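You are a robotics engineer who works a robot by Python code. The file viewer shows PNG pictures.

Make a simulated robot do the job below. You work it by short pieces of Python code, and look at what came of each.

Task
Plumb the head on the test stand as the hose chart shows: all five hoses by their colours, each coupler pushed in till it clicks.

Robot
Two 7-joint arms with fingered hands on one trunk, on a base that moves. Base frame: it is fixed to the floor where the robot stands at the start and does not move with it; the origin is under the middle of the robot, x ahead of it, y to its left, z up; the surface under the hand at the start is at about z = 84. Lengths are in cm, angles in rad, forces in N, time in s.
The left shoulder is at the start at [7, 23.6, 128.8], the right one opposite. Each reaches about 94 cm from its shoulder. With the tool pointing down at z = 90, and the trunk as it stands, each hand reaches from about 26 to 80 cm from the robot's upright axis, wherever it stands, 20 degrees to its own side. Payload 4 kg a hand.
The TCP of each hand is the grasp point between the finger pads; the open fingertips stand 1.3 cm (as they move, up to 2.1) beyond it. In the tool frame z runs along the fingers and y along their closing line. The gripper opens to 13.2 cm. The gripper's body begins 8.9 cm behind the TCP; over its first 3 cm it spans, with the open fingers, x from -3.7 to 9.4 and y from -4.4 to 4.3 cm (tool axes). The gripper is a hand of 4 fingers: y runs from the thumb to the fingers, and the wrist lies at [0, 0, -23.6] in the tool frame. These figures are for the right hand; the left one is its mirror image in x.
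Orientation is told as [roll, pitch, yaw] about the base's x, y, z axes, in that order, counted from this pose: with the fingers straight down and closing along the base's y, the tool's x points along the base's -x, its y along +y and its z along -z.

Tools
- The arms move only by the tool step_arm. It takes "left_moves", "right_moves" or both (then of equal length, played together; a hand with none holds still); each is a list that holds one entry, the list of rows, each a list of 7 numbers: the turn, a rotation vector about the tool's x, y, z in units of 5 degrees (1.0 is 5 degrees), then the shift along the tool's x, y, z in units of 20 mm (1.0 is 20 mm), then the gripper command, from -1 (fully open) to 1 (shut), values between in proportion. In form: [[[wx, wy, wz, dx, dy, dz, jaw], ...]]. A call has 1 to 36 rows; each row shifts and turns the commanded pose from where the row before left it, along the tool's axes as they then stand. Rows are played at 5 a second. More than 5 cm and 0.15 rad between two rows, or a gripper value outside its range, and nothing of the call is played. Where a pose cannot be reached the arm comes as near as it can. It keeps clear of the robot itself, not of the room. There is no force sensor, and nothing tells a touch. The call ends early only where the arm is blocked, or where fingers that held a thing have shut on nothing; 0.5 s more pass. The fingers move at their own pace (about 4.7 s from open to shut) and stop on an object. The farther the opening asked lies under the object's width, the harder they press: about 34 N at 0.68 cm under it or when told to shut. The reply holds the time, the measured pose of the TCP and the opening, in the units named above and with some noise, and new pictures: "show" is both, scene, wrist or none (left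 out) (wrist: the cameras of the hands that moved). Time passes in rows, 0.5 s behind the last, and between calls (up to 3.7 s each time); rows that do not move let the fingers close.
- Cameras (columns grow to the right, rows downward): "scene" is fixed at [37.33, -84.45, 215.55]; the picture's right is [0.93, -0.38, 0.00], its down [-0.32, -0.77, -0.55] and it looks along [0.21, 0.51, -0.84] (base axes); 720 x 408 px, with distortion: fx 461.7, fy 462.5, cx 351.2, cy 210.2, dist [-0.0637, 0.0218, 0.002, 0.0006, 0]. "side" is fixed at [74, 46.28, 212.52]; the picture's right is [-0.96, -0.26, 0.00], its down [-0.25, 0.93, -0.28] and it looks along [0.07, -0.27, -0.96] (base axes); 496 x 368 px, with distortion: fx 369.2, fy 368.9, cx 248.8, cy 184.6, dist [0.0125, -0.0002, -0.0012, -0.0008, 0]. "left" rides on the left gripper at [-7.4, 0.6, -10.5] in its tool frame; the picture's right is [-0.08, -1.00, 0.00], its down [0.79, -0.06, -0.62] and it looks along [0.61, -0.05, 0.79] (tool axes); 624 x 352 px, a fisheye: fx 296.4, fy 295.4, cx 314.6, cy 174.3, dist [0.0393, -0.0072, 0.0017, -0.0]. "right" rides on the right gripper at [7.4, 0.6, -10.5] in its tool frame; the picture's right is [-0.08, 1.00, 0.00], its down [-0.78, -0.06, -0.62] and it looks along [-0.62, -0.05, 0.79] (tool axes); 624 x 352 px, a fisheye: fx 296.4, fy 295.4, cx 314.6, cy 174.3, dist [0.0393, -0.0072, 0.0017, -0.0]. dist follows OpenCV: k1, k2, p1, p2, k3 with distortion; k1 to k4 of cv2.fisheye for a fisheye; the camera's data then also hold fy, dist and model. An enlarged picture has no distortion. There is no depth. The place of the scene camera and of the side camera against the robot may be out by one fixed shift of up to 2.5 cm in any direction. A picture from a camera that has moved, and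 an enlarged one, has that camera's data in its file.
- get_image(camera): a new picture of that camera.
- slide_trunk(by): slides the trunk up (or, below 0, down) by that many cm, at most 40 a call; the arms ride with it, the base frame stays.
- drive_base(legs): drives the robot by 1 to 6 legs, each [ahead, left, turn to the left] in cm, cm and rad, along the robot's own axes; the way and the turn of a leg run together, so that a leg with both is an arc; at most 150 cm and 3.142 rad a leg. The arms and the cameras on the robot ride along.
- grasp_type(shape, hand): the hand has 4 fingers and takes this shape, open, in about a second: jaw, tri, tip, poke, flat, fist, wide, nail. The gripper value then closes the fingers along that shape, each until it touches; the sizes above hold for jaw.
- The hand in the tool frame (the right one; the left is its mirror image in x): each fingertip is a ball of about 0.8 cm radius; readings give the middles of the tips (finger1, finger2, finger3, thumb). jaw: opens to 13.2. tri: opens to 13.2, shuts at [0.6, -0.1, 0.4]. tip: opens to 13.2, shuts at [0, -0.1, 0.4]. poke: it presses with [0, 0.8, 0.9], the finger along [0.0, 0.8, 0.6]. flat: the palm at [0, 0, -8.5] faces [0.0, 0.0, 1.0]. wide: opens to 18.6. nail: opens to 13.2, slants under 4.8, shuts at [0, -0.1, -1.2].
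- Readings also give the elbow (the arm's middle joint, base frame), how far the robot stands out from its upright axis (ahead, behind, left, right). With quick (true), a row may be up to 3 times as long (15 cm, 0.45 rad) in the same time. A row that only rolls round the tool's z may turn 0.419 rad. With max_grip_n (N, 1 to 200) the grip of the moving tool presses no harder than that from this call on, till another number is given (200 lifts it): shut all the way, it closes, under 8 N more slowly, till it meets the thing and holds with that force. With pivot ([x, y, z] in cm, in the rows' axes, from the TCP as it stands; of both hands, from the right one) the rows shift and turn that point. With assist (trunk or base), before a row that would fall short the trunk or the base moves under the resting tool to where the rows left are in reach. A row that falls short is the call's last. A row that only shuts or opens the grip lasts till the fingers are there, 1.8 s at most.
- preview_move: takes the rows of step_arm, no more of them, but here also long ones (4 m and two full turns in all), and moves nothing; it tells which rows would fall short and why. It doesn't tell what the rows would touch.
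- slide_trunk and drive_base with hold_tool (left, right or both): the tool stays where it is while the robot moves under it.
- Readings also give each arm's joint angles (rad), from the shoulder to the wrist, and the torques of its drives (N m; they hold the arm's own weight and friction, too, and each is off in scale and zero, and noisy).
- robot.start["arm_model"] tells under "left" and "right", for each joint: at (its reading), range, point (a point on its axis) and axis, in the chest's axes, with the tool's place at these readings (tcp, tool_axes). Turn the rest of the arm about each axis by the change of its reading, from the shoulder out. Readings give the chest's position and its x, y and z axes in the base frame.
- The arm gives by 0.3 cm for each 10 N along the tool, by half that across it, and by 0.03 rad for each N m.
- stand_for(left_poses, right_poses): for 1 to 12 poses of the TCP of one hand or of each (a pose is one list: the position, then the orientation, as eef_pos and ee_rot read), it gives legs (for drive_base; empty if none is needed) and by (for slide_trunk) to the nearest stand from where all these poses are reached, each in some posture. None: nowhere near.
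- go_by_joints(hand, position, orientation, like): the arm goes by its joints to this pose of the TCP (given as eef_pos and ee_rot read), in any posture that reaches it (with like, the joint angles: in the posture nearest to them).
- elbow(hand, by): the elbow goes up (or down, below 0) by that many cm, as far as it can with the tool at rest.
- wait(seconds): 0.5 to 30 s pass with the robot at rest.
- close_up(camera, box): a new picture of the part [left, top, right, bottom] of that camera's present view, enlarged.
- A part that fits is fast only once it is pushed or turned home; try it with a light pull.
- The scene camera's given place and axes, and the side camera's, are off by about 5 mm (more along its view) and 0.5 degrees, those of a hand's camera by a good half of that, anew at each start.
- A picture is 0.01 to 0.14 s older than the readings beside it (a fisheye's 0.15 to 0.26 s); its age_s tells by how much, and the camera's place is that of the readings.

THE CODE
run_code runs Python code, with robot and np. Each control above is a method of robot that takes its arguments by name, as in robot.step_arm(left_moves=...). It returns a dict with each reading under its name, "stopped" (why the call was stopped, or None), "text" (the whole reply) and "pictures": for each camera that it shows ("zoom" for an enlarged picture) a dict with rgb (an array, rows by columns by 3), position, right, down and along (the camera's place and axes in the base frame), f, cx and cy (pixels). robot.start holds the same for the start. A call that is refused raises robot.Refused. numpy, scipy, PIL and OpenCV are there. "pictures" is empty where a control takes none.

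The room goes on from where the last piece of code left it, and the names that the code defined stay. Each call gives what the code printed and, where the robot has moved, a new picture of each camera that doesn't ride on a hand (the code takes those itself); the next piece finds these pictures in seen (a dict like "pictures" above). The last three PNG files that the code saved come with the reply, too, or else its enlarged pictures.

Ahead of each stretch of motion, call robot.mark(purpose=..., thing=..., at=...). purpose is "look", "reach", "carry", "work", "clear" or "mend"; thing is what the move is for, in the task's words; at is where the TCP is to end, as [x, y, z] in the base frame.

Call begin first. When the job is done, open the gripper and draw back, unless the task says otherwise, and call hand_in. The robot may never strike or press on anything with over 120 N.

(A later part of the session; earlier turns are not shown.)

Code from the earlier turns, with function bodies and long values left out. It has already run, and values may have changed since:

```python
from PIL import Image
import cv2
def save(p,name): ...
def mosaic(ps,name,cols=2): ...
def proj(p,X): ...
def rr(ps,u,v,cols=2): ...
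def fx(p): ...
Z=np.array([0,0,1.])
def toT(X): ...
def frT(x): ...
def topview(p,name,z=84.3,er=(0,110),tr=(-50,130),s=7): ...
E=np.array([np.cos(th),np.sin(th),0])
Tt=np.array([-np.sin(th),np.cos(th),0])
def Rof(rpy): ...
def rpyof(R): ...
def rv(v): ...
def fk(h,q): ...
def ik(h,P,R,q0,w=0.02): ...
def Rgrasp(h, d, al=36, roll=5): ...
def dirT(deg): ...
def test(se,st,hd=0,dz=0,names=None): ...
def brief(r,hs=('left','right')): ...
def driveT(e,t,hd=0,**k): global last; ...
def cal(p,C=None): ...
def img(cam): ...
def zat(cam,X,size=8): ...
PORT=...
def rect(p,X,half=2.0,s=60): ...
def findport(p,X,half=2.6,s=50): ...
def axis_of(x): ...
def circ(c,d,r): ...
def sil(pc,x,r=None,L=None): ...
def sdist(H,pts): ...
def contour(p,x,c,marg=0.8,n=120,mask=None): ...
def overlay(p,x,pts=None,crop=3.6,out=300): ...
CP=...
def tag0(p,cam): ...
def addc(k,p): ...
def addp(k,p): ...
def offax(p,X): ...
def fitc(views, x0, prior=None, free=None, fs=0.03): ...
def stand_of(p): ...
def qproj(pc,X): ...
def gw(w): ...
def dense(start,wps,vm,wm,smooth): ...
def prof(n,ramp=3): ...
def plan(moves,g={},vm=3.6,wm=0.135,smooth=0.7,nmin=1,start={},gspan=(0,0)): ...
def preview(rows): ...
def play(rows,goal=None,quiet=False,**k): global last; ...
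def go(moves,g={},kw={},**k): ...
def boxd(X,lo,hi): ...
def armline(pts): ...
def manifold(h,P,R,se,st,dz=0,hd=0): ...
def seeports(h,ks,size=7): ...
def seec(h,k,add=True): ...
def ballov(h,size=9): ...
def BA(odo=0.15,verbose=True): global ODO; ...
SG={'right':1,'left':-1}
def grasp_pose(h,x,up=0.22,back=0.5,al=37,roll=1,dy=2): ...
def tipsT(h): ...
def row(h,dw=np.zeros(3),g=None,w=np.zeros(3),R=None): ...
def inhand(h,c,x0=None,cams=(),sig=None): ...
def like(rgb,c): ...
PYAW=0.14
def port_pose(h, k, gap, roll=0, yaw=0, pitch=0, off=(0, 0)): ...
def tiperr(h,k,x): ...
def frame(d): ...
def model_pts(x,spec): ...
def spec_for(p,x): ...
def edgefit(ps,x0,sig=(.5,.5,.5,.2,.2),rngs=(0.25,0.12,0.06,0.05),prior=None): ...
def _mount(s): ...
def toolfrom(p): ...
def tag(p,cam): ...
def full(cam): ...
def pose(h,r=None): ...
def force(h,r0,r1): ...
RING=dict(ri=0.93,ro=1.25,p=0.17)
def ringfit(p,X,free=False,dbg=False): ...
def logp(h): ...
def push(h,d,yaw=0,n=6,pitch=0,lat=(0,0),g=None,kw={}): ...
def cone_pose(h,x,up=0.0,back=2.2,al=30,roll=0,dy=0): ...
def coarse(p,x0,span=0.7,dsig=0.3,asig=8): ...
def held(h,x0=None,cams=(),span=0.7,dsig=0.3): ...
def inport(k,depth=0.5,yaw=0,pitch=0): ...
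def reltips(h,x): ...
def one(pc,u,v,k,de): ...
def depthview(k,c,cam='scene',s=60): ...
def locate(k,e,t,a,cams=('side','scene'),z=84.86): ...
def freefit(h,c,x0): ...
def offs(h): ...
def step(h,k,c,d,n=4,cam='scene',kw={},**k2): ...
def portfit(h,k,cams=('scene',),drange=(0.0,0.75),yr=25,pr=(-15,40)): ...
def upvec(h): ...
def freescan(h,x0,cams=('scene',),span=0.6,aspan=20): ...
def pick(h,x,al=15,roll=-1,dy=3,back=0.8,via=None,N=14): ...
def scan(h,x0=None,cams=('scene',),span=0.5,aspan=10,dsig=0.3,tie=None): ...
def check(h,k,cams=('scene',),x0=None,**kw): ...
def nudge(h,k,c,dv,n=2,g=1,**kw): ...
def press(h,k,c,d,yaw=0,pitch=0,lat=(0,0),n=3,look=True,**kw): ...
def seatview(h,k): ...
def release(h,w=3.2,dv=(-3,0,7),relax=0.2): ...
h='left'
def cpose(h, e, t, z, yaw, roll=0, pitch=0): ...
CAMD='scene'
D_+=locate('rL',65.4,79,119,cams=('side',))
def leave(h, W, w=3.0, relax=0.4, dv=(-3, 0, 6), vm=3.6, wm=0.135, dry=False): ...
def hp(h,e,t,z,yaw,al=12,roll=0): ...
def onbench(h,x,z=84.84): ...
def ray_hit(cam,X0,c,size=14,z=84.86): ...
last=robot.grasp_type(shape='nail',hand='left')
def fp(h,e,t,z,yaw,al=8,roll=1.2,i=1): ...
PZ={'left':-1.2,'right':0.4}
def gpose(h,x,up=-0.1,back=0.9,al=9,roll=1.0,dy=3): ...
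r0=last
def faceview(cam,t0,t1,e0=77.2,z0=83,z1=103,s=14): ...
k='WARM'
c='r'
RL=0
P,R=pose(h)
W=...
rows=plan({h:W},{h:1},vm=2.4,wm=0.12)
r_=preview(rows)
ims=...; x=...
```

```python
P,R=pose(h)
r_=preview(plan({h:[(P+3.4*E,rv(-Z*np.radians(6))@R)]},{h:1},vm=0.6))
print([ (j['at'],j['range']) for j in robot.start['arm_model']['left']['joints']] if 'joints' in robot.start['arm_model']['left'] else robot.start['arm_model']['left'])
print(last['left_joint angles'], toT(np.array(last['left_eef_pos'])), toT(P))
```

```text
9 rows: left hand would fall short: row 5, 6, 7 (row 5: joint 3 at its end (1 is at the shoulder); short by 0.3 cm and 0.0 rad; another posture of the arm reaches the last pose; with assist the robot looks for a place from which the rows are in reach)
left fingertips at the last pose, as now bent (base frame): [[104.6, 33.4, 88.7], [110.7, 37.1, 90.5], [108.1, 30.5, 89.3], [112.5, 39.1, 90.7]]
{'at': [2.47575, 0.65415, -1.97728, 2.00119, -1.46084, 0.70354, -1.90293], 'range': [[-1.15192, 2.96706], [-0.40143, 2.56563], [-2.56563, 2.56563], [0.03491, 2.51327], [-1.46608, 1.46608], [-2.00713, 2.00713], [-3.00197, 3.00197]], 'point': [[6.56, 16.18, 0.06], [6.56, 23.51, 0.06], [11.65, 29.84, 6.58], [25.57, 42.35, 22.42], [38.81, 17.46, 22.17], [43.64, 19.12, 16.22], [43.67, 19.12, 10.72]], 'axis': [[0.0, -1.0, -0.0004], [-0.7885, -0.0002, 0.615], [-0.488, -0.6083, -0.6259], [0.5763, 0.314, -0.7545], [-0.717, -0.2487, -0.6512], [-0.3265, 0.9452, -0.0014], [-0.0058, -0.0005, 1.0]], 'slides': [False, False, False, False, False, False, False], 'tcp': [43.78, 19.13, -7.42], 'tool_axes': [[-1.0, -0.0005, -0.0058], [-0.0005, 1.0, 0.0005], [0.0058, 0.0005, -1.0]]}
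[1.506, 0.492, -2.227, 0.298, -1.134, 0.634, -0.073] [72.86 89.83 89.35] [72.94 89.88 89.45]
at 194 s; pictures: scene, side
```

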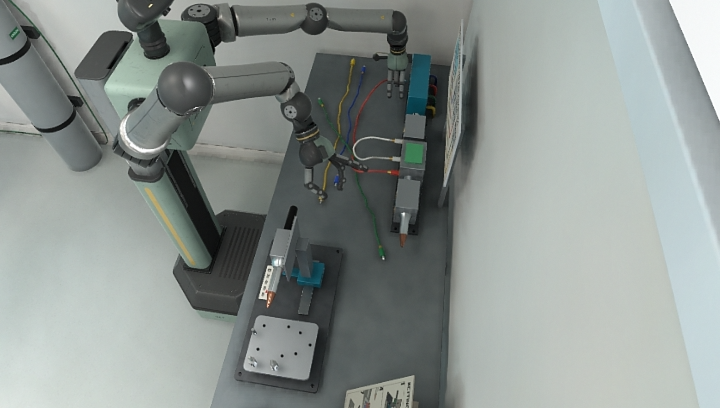

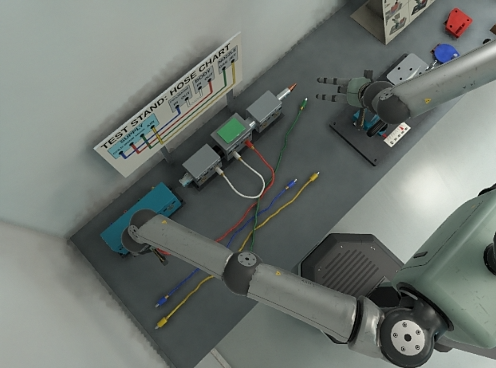

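```python
last=robot.drive_base(legs=[[0,6.5,0]],hold_tool='left'); brief(last,['left']); print(last['robot x, y, heading'],last['stands out'])
x,OFF,e,ims=check(h,k,cams=('scene',))
P,R=pose(h)
r_=preview(plan({h:[(P+3.4*E,rv(-Z*np.radians(6))@R)]},{h:1},vm=0.6))
mosaic(ims,'m.png',3)
```

```text
t 196.2 stopped None base [  4.62  44.18 128.39] 0.23
  left T [72.95 89.7  89.41] w 0.8 q [ 1.5   0.63 -1.77  0.67 -1.26  0.15 -0.01] elb [ 41.27  86.07 125.56] 
    tau [23.04  0.32  4.58 -1.68  0.36  0.02  0.31] tips [0.01, 1.01, -1.12] [-0.06, -1.7, -1.28]
[26.72, 35.49, -0.537] [71.2, 28.8, 52.6, 37.6]
scan [73.4  90.09 90.4 ] [-0.26  0.27] score 3.25 in tool [ 0.67 -0.37 -1.02] [ 0.99 -0.07  0.1 ]
ring off [-0.09 -0.02] TIP-PORT [-1.11 -0.06 -0.15] idle front -1.78
pinch along -0.71 above 0.11
9 rows: every row is in reach
left fingertips at the last pose, as now bent (base frame): [[104.7, 33.3, 88.6], [110.8, 37.0, 90.4], [108.2, 30.4, 89.2], [112.5, 39.1, 90.6]]
m.png tile 420 420
at 198 s; pictures: scene, side, m.png
```

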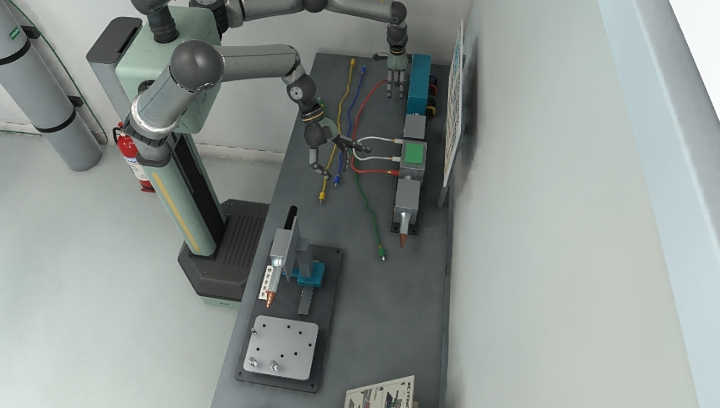

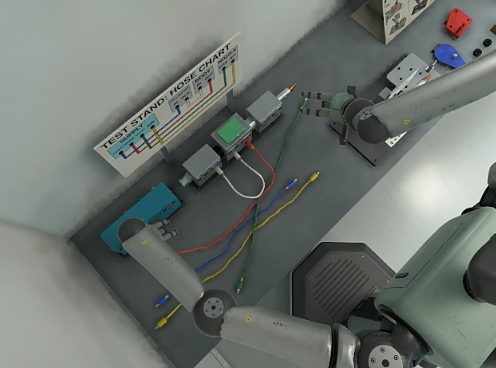

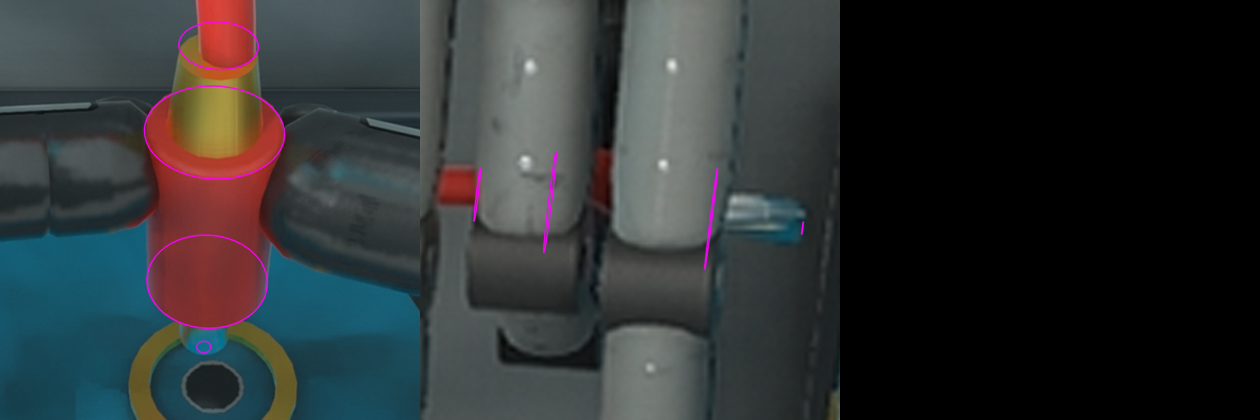

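```python
def press(h,k,c,d,yaw=0,pitch=0,lat=(0,0),n=3,look=True,**kw):
    P,R=pose(h); piv=P+R@np.array([0,-0.3,PZ[h]])+0.4*E; Q=rv(Z*np.radians(yaw*SG[h]))@rv(-Tt*np.radians(pitch))
    rows=plan({h:[(piv+Q@(P-piv)+d*dirT(PYAW)+lat[0]*Tt+lat[1]*Z,Q@R)]},{h:1},nmin=n,start={h:(P,R)})
    play(rows,quiet=True,**kw); F=force(h,r0,last); print('t',last['time'],'F',F,'w',last[h+'_width'],last[h+'_fingertips'][1],last[h+'_fingertips'][3])
    if not look: D_.append(depthview(k,c,CAMD)); return None,None,F
    x,OFF,e,im=check(h,k,cams=()); D_.extend([im[0],depthview(k,c,CAMD)]); return x,e,F
robot.mark(purpose='work',thing='push red coupler into WARM',at=[float(v) for v in port_pose(h,k,-1.2,RL,yaw=1)[0]])
r0=last; D_=[]
x,e,F=nudge(h,k,c,[1.05,0.07,0.12],n=3)
r0=last
mosaic(D_,'m.png',2)
```

```text
t 199.3 F [-0.51  0.07  2.2 ] w 0.78 [0.01, 1.01, -1.12] [-0.06, -1.7, -1.28]
scan [74.53 90.18 90.51] [-0.19  0.67] score 3.12 in tool [ 0.76 -0.3  -0.98] [ 0.99 -0.07  0.09]
ring off [-0.02  0.1 ] TIP-PORT [ 0.02 -0.03 -0.14] idle front -0.71
pinch along -0.8 above 0.15
m.png tile 420 420
at 200 s; pictures: scene, side, m.png
```

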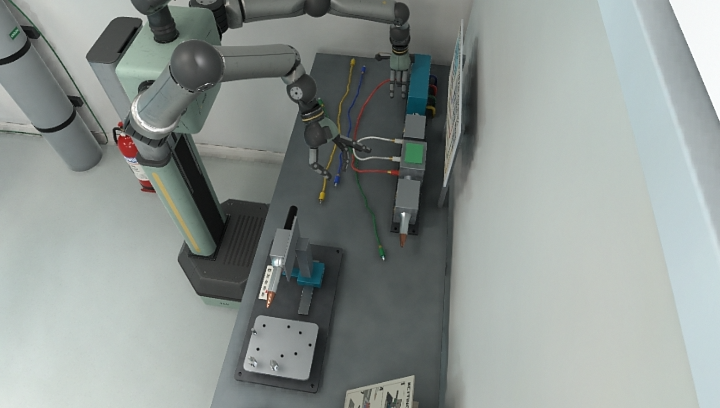

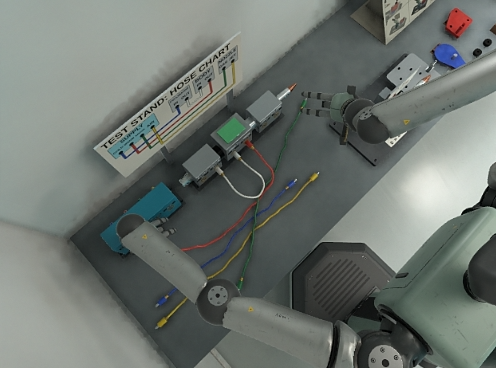

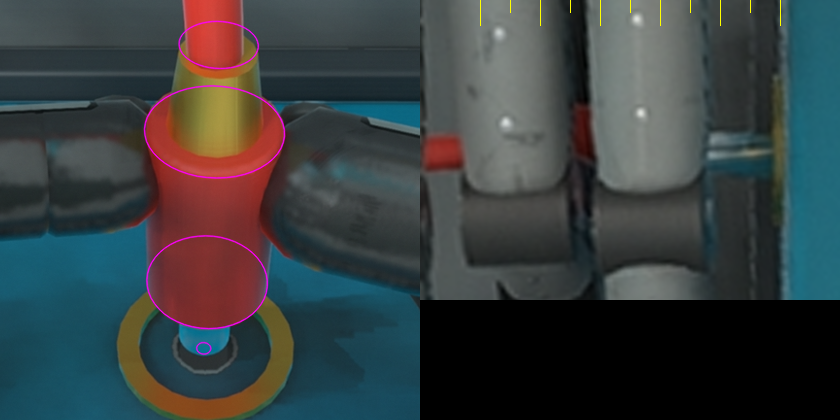

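```python
D_=[]
x,e,F=press(h,k,c,0.55,yaw=1.0,lat=(0.02,0.08),n=3)
mosaic(D_,'m.png',2)
```

```text
t 201.0 F [ 4.4   1.73 -0.2 ] w 0.78 [0.01, 1.01, -1.12] [-0.06, -1.7, -1.28]
scan [75.06 90.33 90.6 ] [-1.57 -0.2 ] score 2.99 in tool [ 0.71 -0.31 -0.99] [ 0.99 -0.06  0.11]
ring off [0.02 0.1 ] TIP-PORT [ 0.55  0.01 -0.08] idle front -0.25
pinch along -0.75 above 0.13
m.png tile 420 420
at 201 s; pictures: scene, side, m.png
```

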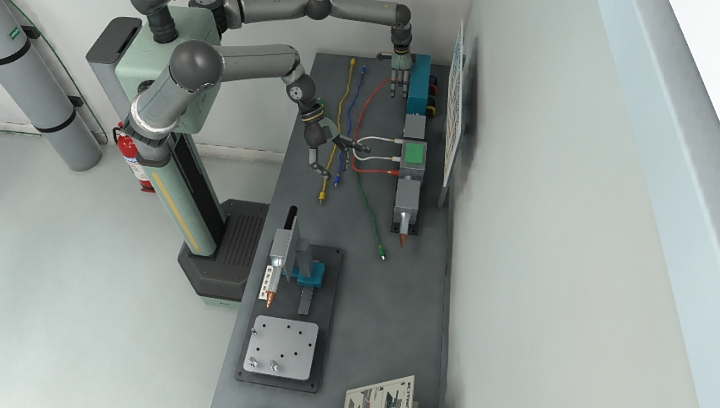

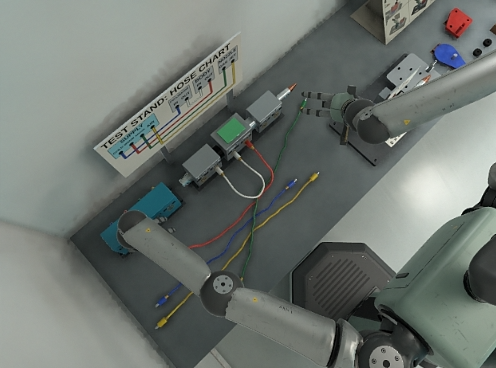

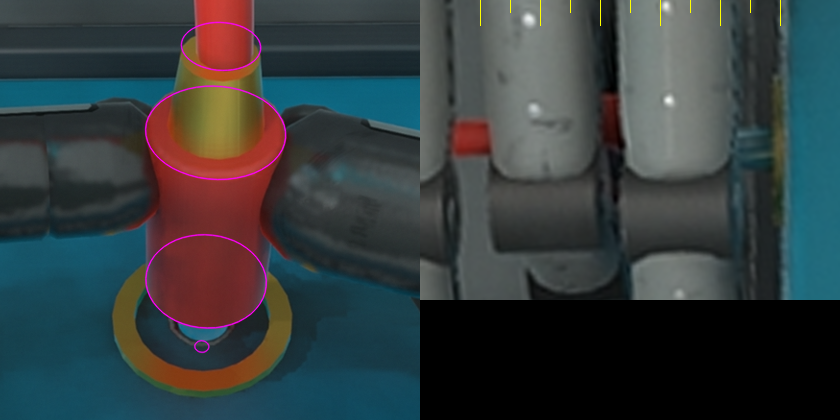

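```python
D_=[]
x,e,F=press(h,k,c,1.3,yaw=5.0,lat=(-0.12,-0.03),n=5,max_grip_n=28)
D_.append(seatview(h,k))
mosaic(D_,'m.png',3)
```

```text
t 202.5 F [13.23  0.12  2.41] w 0.78 [0.01, 1.01, -1.12] [0.01, -1.6, -1.4]
scan [75.79 90.33 90.6 ] [-2.4   0.72] score 2.96 in tool [ 0.58 -0.32 -1.06] [ 0.99 -0.13  0.08]
ring off [0.02 0.18] TIP-PORT [ 1.28 -0.03 -0.12] idle front -0.06
pinch along -0.58 above 0.16
m.png tile 420 420
at 203 s; pictures: scene, side, m.png
```

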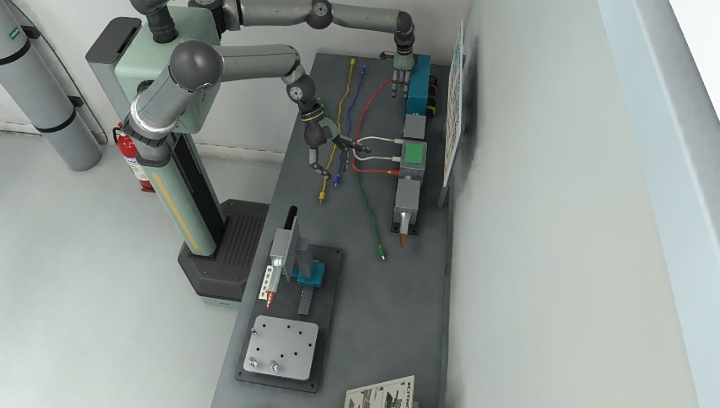

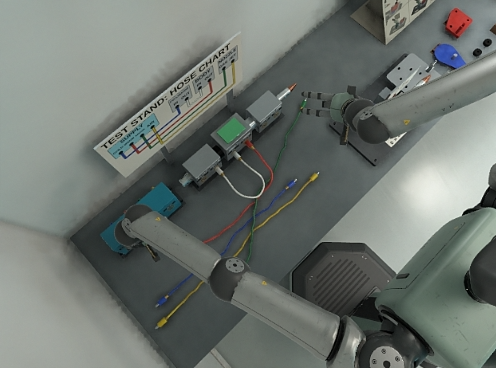

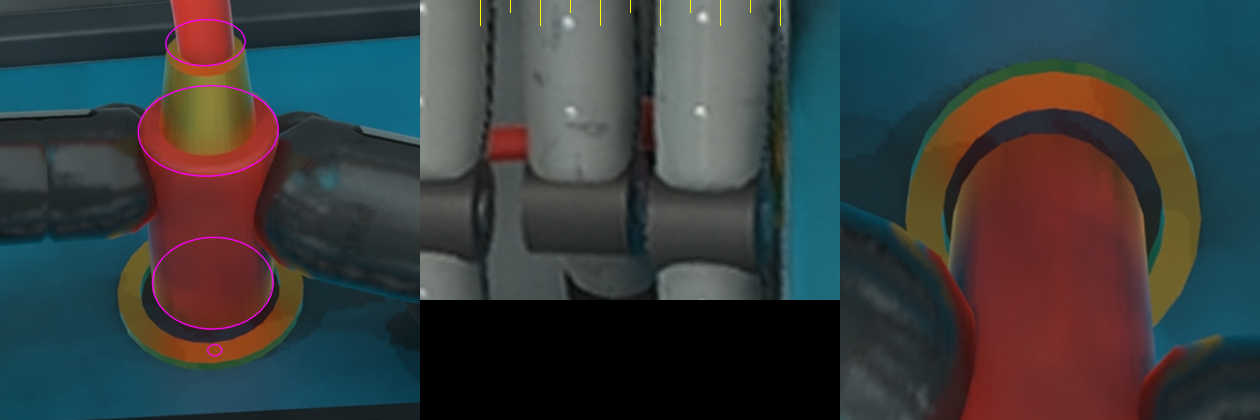

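```python
D_=[seatview(h,k)]
x,e,F=press(h,k,c,0.3,yaw=1.8,lat=(-0.05,-0.05),n=2)
D_.append(seatview(h,k)); print(RING)
mosaic(D_,'m.png',2)
```

```text
t 203.3 F [18.13  1.45  1.91] w 0.79 [0.01, 1.01, -1.12] [0.01, -1.6, -1.4]
scan [75.85 90.19 90.53] [-2.71  2.66] score 3.02 in tool [ 0.59 -0.33 -1.09] [ 0.99 -0.15  0.05]
ring off [-0.14 -0.01] TIP-PORT [ 1.33 -0.02  0.09] idle front -0.25
pinch along -0.59 above 0.14
{'ri': 0.946, 'ro': 1.233, 'p': 0.15}
m.png tile 420 420
at 203 s; pictures: scene, side, m.png
```

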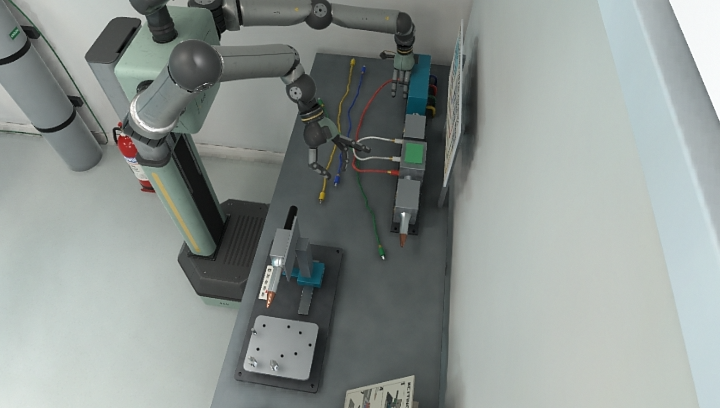

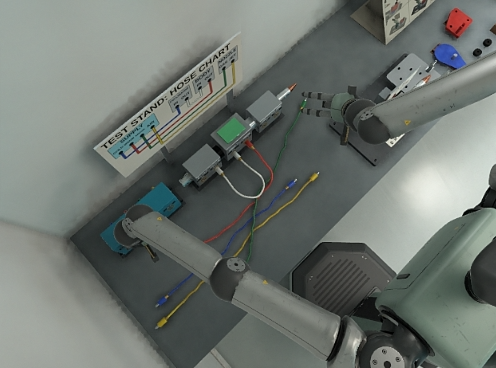

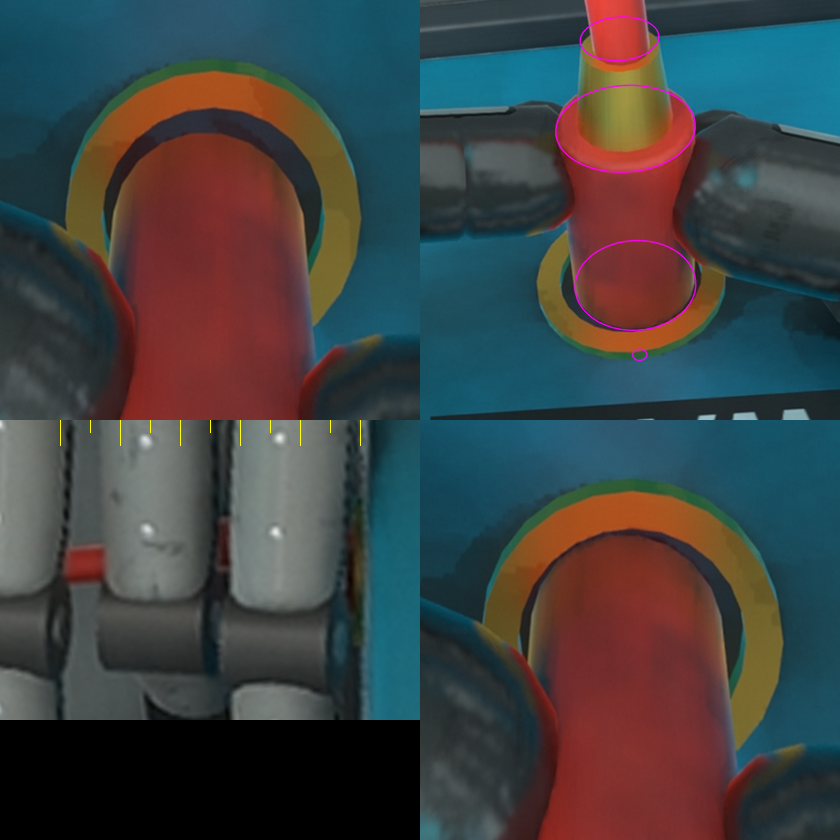

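```python
D_=[]
press(h,k,c,-1.35,look=False); D_=[seatview(h,k)]
def capT(h,u,v,xp=-1.05):
    d=cv2.fisheye.undistortPoints(np.array([[[u,v]]],float),np.array([[296.4,0,314.6],[0,295.4,174.3],[0,0,1]]),np.array([0.0393,-0.0072,0.0017,0]))[0,0]
    w=d[0]*np.array([-0.08,-1,0])+d[1]*np.array([0.79,-0.06,-0.62])+np.array([0.61,-0.05,0.79]); C=np.array([-7.4,0.6,-10.5]); return C+w*(xp-C[0])/w[0]
for n,uv in dict(t1=(423,172),t2=(497,229),f1=(235,159),f2=(160,207),t1o=(447,173),t2o=(513,233),f1o=(197,162),t1edge=(445,175),f1edge=(253,160)).items(): print(n,capT(h,*uv,xp=-1.15 if n[0]=='t' else -0.95))
q=ray_hit('side',frT([46,78,85]),'g'); print(q)
D_.append(zat('side',frT(q),12)['rgb']); D_.append(zat('scene',frT(q),12)['rgb'])
mosaic(D_,'m.png',3)
topview(cal(zat('side',frT([63,60,85]),120)),'c.png',z=84.6,er=(35,90),tr=(5,115),s=11)
```

```text
t 204.5 F [-9.92 -2.86  1.2 ] w 0.72 [0.01, 1.01, -1.12] [0.02, -1.62, -1.26]
t1 [-1.15 -4.09 -1.83]
t2 [-1.15 -6.04 -4.79]
f1 [-0.95  3.09 -1.51]
f2 [-0.95  5.   -4.36]
t1o [-1.15 -5.17 -1.78]
t2o [-1.15 -6.66 -4.98]
f1o [-0.95  4.51 -1.84]
t1edge [-1.15 -5.02 -1.92]
f1edge [-0.95  2.39 -1.5 ]
[47.33 71.76 84.86]
m.png tile 720 420
at 204 s; pictures: scene, side, c.png
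```

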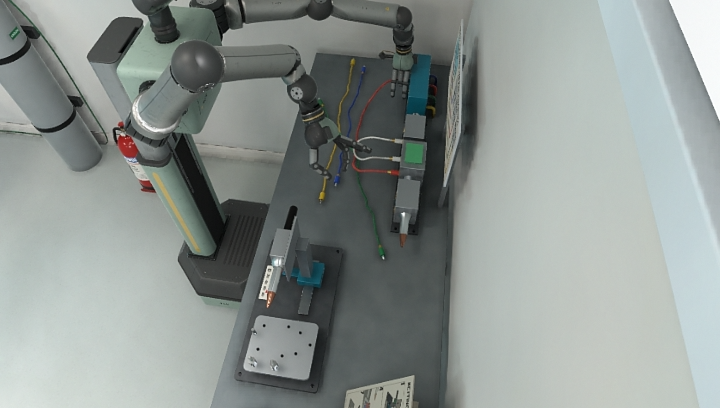

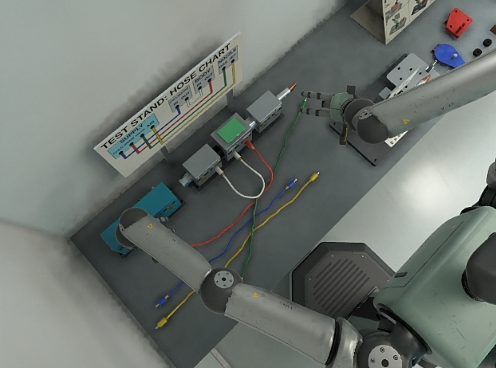

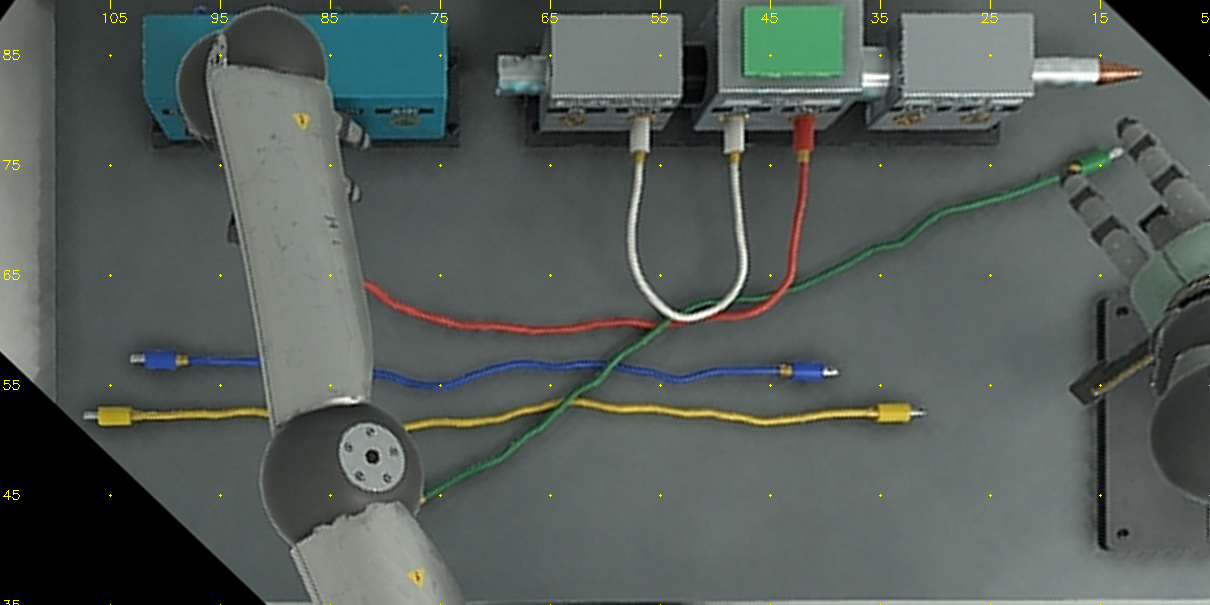

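```python
mosaic([D_[0],seatview(h,k),cv2.resize(zat('scene',frT([44,79,85]),10)['rgb'],(420,240))],'m.png',3); print(force(h,r0,last))
```

```text
m.png tile 420 420
[-9.92 -2.86  1.2 ]
at 204 s; pictures: m.png
```

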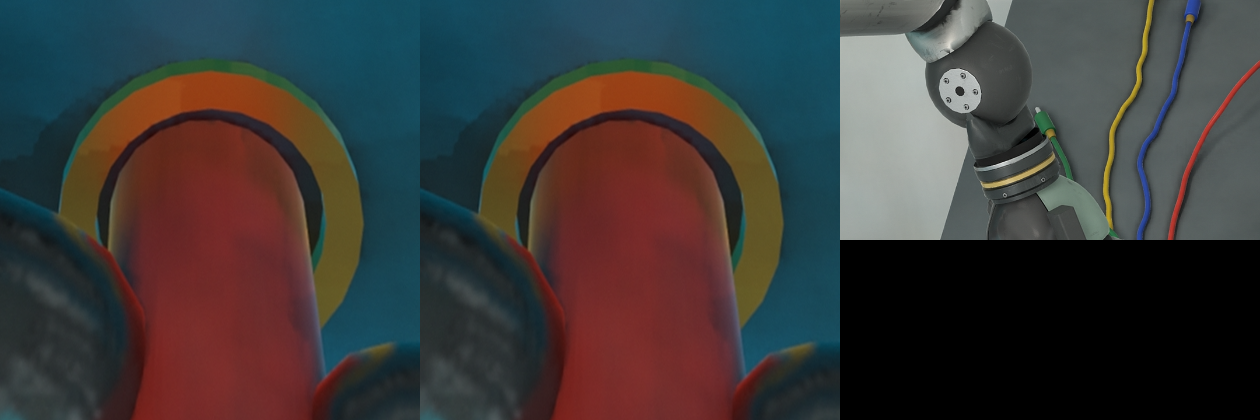

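```python
def release(h,w=2.7,dv=(-2,0,4.5),relax=0.3):
    g=gw(w); R=pose(h)[1]; rows=[row(h,relax*E,g=1,R=R),row(h,0.03*E,g=g,R=R),row(h,-0.05*E,g=g,R=R),row(h,-0.15*E+0.1*Z,g=g,R=R)]
    v=prof(4,2); v/=v.sum(); rows+=[row(h,frT(dv)*f,g=g,R=R) for f in v]; return play({h:rows})
ims=locate('gL',43.7,79,115,cams=('scene',))
x=CP['gL'].copy(); x[3]=np.radians(115)
Pg,Rg=gpose(h,x,al=8,dy=4)
P,R=pose(h)
robot.mark(purpose='clear',thing='red coupler in WARM',at=[float(v) for v in P+frT([-2,0,4.5])])
release(h,relax=0.55)
ims+=[seatview(h,k),depthview(k,c)]
W=[hp(h,60,86,95,50,al=8),hp(h,48,80,90.5,100,al=8),(Pg+2.6*Z,Rg)]
r_=preview(plan({h:W}))
mosaic(ims,'m.png',3)
```

```text
gL [43.38 78.54 84.86] [120.82  -0.16] 23.1
t 208.0 stopped None base [  4.62  44.18 128.29] 0.23
  left T [72.88 89.76 94.01] w 2.84 q [ 1.64  0.65 -1.92  0.74 -1.29  0.27 -0.08] elb [ 41.3   86.42 129.23] 
    tau [23.11 -1.35  4.95 -2.41  0.3   0.04  0.36] tips [0.06, 2.21, -1.06] [-0.01, -2.34, -1.22]
scene sleeve front -0.25 rear -2.95
19 rows: every row is in reach
left fingertips at the last pose, as now bent (base frame): [[87.4, 40.0, 87.2], [79.9, 43.6, 87.2], [88.0, 44.5, 87.6], [75.3, 44.4, 87.3]]
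m.png tile 420 420
at 208 s; pictures: scene, side, m.png
```

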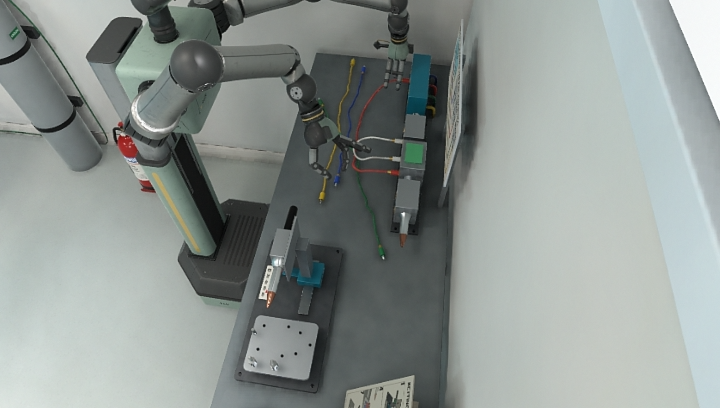

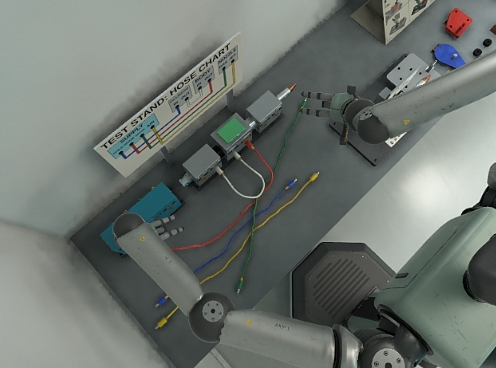

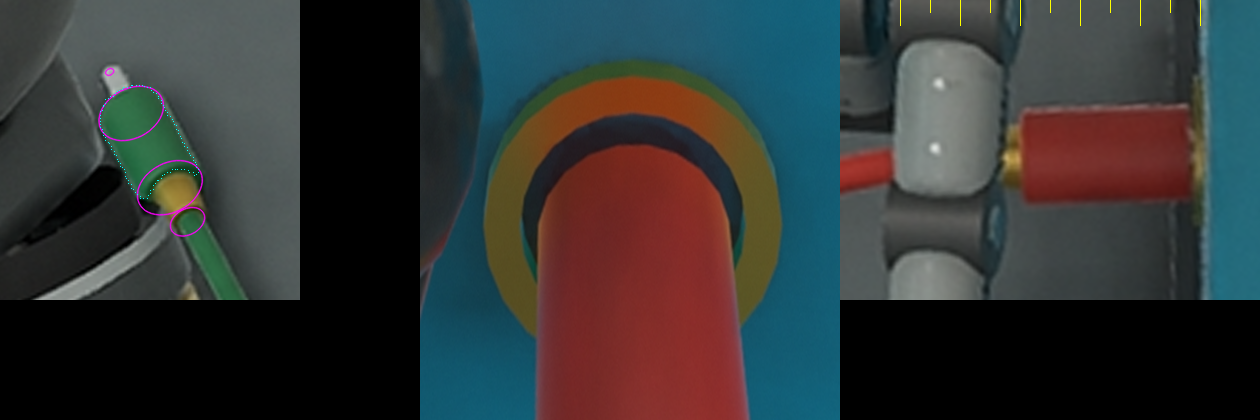

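```python
x,OFF,e,ims=check(h,k,cams=('scene',),x0=np.r_[PORT[k]-1.6*E,0,0])
def cone_pose(h,x,up=0.0,back=1.9,al=8,roll=0,dy=0):
    d=axis_of(x); R=Rgrasp(h,rv(Z*np.radians(dy*SG[h]))@dirT(PYAW),al,roll); return x[:3]-back*d+up*Z-R@np.array([0,-0.2,PZ[h]]),R
Pc,Rc=cone_pose(h,x,up=-0.03,back=1.0,al=8,dy=8); print(toT(Pc),toT(pose(h)[0]))
mosaic(ims+[depthview('BOUT','r'),depthview('COUT','w')],'m.png',2)
```

```text
scan [75.73 90.19 90.47] [0.56 3.4 ] score 3.27 in tool [ 2.34 -0.92  3.78] [ 0.98 -0.22  0.04]
ring off [0.01 0.12] TIP-PORT [ 1.22 -0.01 -0.07] idle front -3.41
pinch along -2.65 above 4.82
[74.87 89.96 89.19] [72.89 89.83 93.99]
scene sleeve front -0.15 rear -2.82
scene sleeve front 0.32 rear -2.82
m.png tile 420 420
at 208 s; pictures: m.png
```

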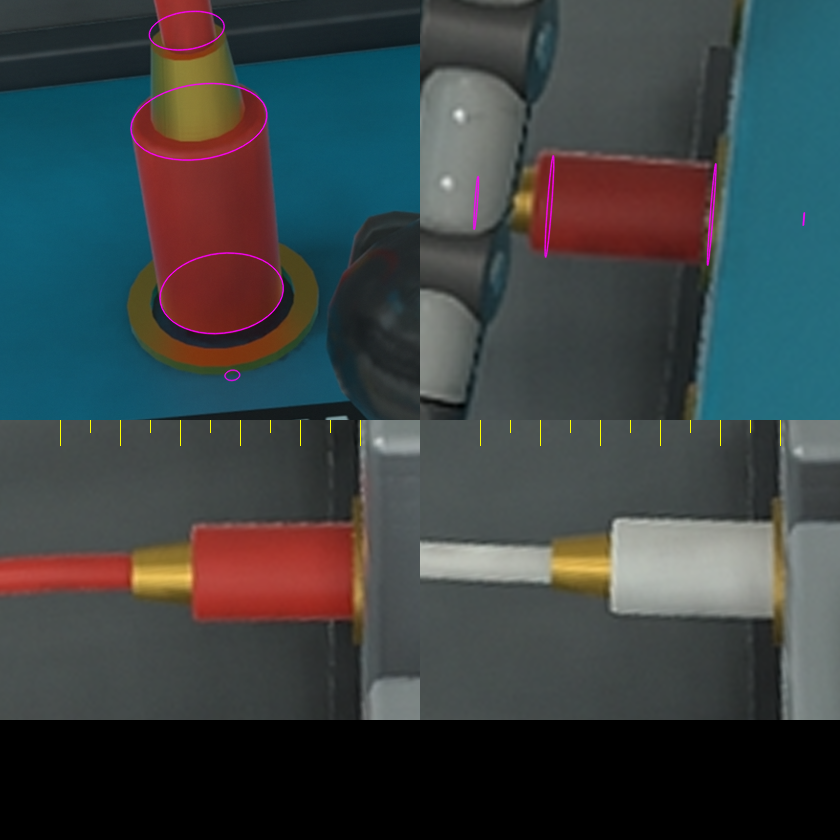

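```python
xx=np.r_[PORT[k]-1.58*E-0.06*Z,0,np.radians(2)]
Pc,Rc=cone_pose(h,xx,up=0.0,back=1.85,al=8,dy=2)
robot.mark(purpose='mend',thing='red coupler unseated in WARM',at=[float(v) for v in Pc])
go({h:[(Pc+1.5*Z,Rc),(Pc,Rc)]},vm=1.8); r0=last
x,OFF,e,ims=check(h,k,cams=(),x0=xx); reltips(h,x)
mosaic(ims,'m.png',2)
```

```text
t 209.5 stopped None base [  4.62  44.18 128.29] 0.23
  left T [73.94 89.92 89.32] w 2.84 q [ 1.53  0.64 -1.87  0.69 -1.19  0.21  0.08] elb [ 41.15  86.01 125.93] 
    tau [23.01  0.58  5.21 -1.77  0.44 -0.12  0.43] tips [0.06, 2.21, -1.06] [-0.01, -2.34, -1.22]
  err left [0.01 0.12 0.1 ] [-0.08 -0.08 -0.17]
scan [75.64 90.28 90.28] [0.28 3.26] score 3.24 in tool [ 1.87 -0.2  -0.66] [ 1.   -0.04  0.08]
ring off [ 0.06 -0.18] TIP-PORT [1.13 0.   0.04] idle front -0.71
pinch along -1.88 above 0.32
tips rel (along,left,up) finger [-1.93 -2.33  0.25] thumb [-1.83  2.22  0.39]
m.png tile 420 420
at 210 s; pictures: scene, side, m.png
```

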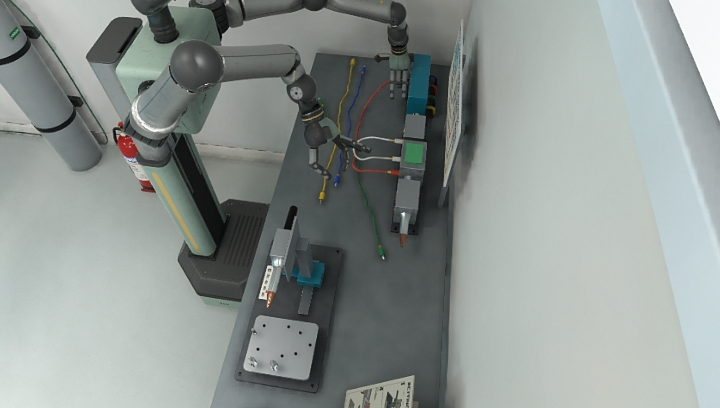

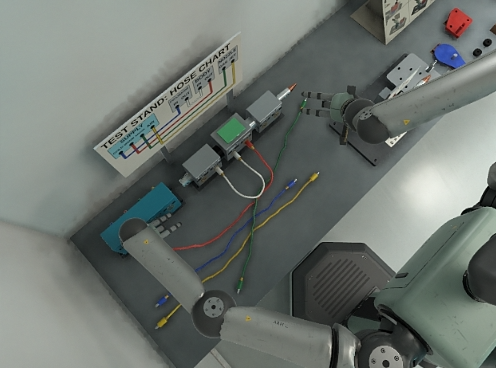

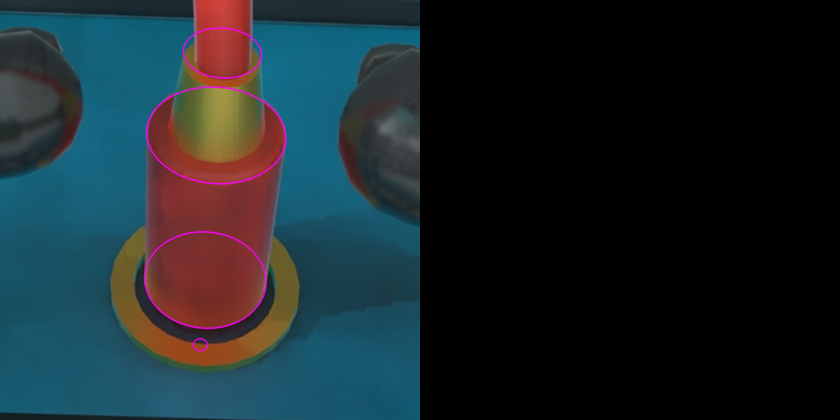

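```python
R=pose(h)[1]
play({h:[row(h,-0.28*Z-0.05*Tt,g=1,R=R),row(h,g=1,R=R)]},max_grip_n=22,quiet=True); print(force(h,r0,last))
robot.mark(purpose='work',thing='push red coupler home in WARM',at=[float(v) for v in pose(h)[0]+0.3*E])
D_=[seatview(h,k)]
x,e,F=press(h,k,c,0.9,lat=(0,0.17),n=4,max_grip_n=28)
D_.append(seatview(h,k))
mosaic(D_,'m.png',2)
```

```text
[-0.21 -0.37  0.48]
t 211.8 F [17.79  0.63  3.74] w 0.52 [0.01, 0.78, -1.15] [0.0, -1.21, -1.46]
scan [76.21 90.29 90.4 ] [-1.75  1.38] score 2.6 in tool [ 2.25 -0.11 -1.12] [ 0.99 -0.    0.12]
ring off [-0.02  0.01] TIP-PORT [ 1.7   0.   -0.12] idle front -0.15
pinch along -2.25 above -0.07
m.png tile 420 420
at 212 s; pictures: scene, side, m.png
```

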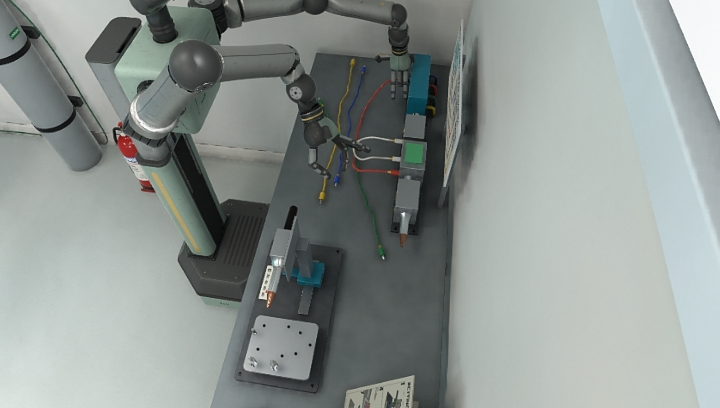

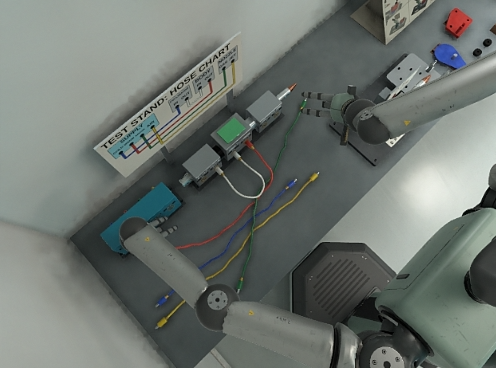

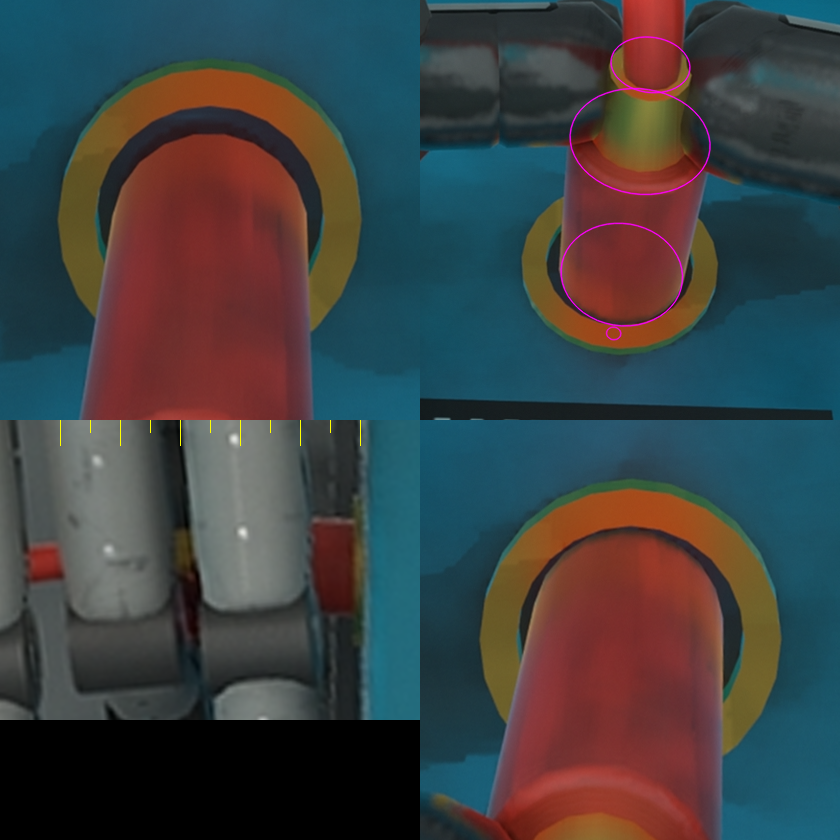

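```python
def tug(h,k,F,ks=24,Fp=3.0):
    d=(F+Fp)/ks; R=pose(h)[1]
    play({h:[row(h,-d*0.6*E,g=1,R=R),row(h,-d*0.4*E,g=1,R=R)]},quiet=True); F=force(h,r0,last); print('tug',F); return F
F=tug(h,k,F[0],25); D_=[seatview(h,k)]
robot.mark(purpose='clear',thing='red coupler in WARM',at=[float(v) for v in pose(h)[0]+frT([-2,0,4.5])])
release(h,relax=max(0.0,-F[0]/24))
D_+=[seatview(h,k),depthview(k,c)]
D_+=locate('gL',43.4,78.5,120,cams=('scene','side'))
mosaic(D_,'m.png',2)
```

```text
tug [-0.06 -3.06  5.53]
t 215.4 stopped None base [  4.62  44.18 128.45] 0.23
  left T [71.73 89.83 93.86] w 2.8 q [ 1.63  0.77 -1.84  0.94 -1.26  0.14  0.17] elb [ 38.67  90.05 129.41] 
    tau [22.46 -1.28  6.54 -1.67  0.25  0.04  0.34] tips [0.03, 2.25, -1.06] [0.01, -2.36, -1.25]
scene sleeve front -0.15 rear -2.75
gL [43.4  78.52 84.87] [121.78   1.48] 36.4
m.png tile 420 420
at 215 s; pictures: scene, side, m.png
```

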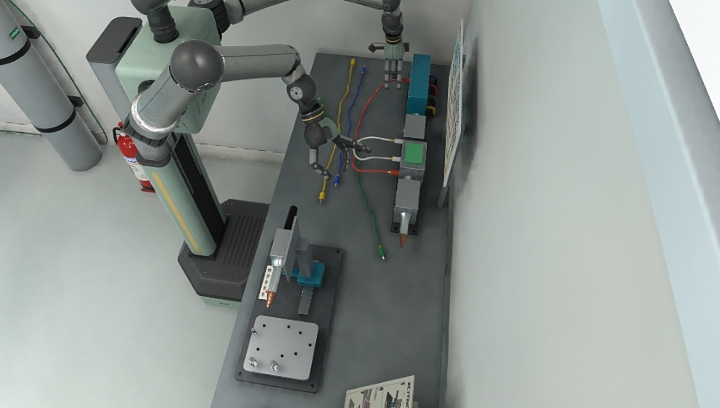

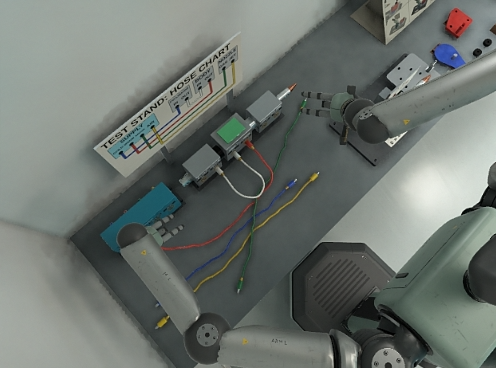

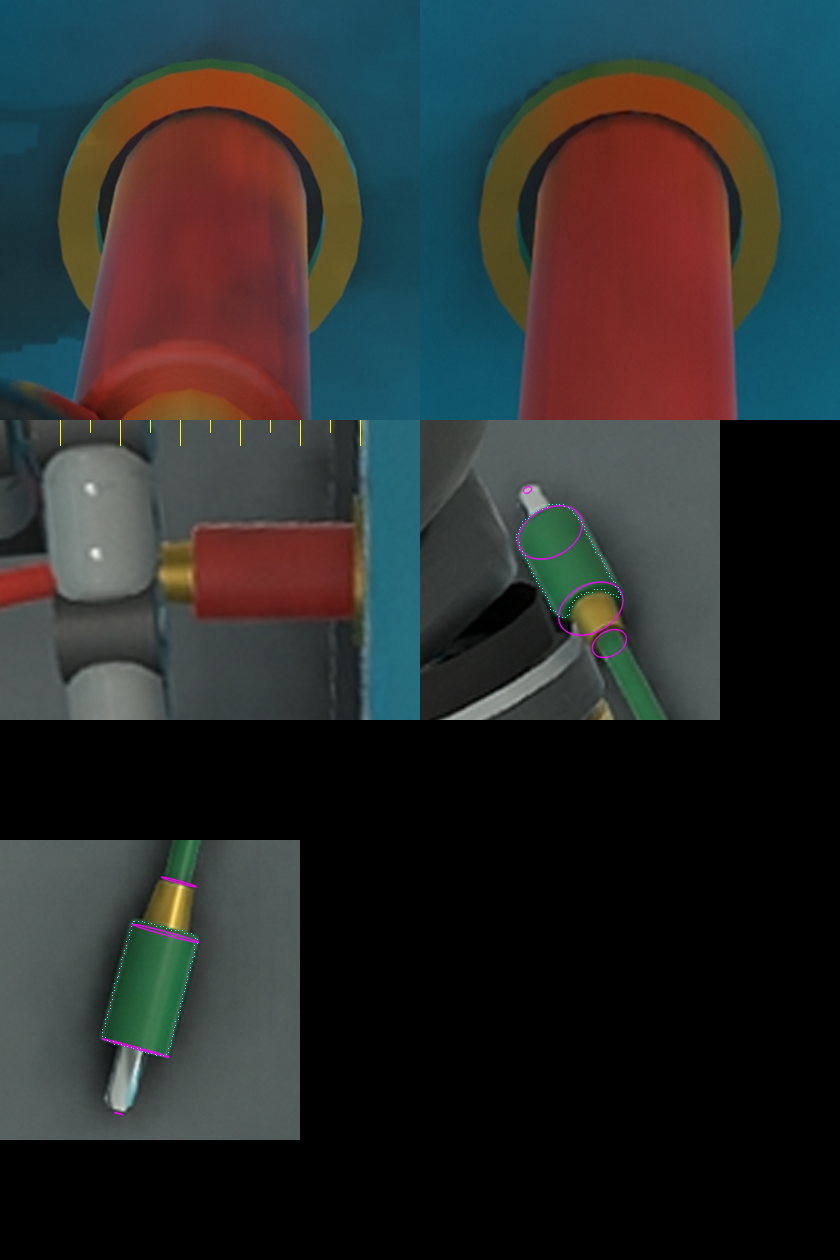

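```python
x=CP['gL'].copy(); x[4]=0
Pg,Rg=gpose(h,x,al=8,dy=5,back=1.0)
W=[hp(h,60,86,95,50,al=8),hp(h,48,80,90.5,103,al=8),(Pg+2.4*Z,Rg)]
rows=plan({h:W}); r_=preview(rows)
if 'every row' in r_['text']:
    robot.mark(purpose='reach',thing='green hose, left coupler',at=[float(v) for v in Pg])
    play(rows,{h:W[-1]}); print(last['stands out'])
    x,ims=scan(h,x,cams=(),span=0.6); print(tipsT(h)); x=onbench(h,x)
    mosaic(ims,'m.png',2); save(img(h),'l.png')
```

```text
18 rows: left hand would fall short: row 18 (row 18: joint 5, 7 at its end (1 is at the shoulder); short by 0.9 cm and 0.035 rad; another posture of the arm reaches the last pose; with assist the robot looks for a place from which the rows are in reach)
left fingertips at the last pose, as now bent (base frame): [[87.8, 40.8, 87.0], [80.0, 43.7, 87.1], [88.1, 45.4, 87.7], [75.5, 44.0, 87.2]]
at 215 s; pictures: scene, side
```

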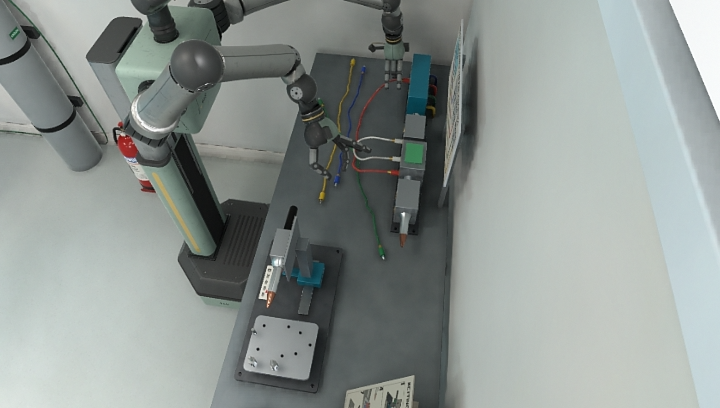

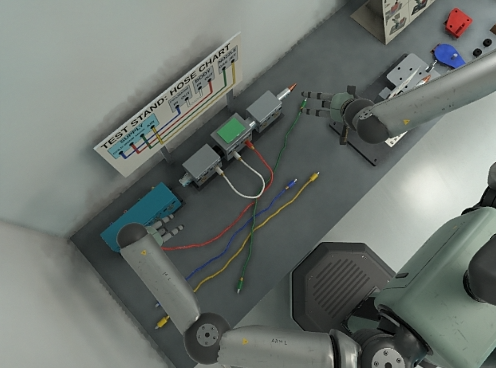

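```python
for dy,al in ((8,8),(10,8),(12,8),(14,8),(8,4),(8,12)):
    Pg,Rg=gpose(h,x,al=al,dy=dy,back=0.9)
    W=[hp(h,60,86,95,50,al=8),hp(h,48,80,90.5,100,al=8),(Pg+2.4*Z,Rg),(Pg,Rg)]
    r_=robot.preview_move(left_moves=[plan({h:W})[h]]); print(dy,al,r_['text'][:150])
print(r_.keys())
```

```text
8 8 every row is in reach
left fingertips at the last pose, as now bent (base frame): [[87.6, 40.4, 84.6], [80.0, 43.7, 84.7], [88.2, 44.9, 85.3], [75.5, 
10 8 every row is in reach
left fingertips at the last pose, as now bent (base frame): [[87.5, 40.0, 84.6], [79.9, 43.6, 84.7], [88.2, 44.5, 85.3], [75.5, 
12 8 every row is in reach
left fingertips at the last pose, as now bent (base frame): [[87.3, 39.7, 84.6], [79.9, 43.5, 84.7], [88.2, 44.1, 85.3], [75.5, 
14 8 every row is in reach
left fingertips at the last pose, as now bent (base frame): [[87.2, 39.4, 84.6], [79.9, 43.4, 84.7], [88.2, 43.8, 85.3], [75.5, 
8 4 every row is in reach
left fingertips at the last pose, as now bent (base frame): [[87.6, 40.4, 84.8], [80.0, 43.6, 84.7], [88.2, 44.9, 85.1], [75.5, 
8 12 left hand would fall short: row 18 (row 18: joint 5, 7 at its end (1 is at the shoulder); short by 1.0 cm and 0.017 rad; the last pose is in reach wit
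dict_keys(['stopped', 'text', 'left hand would fall short', 'left fingertips at the last pose, as now bent (base frame)', 'pictures'])
at 215 s; pictures: scene, side
```

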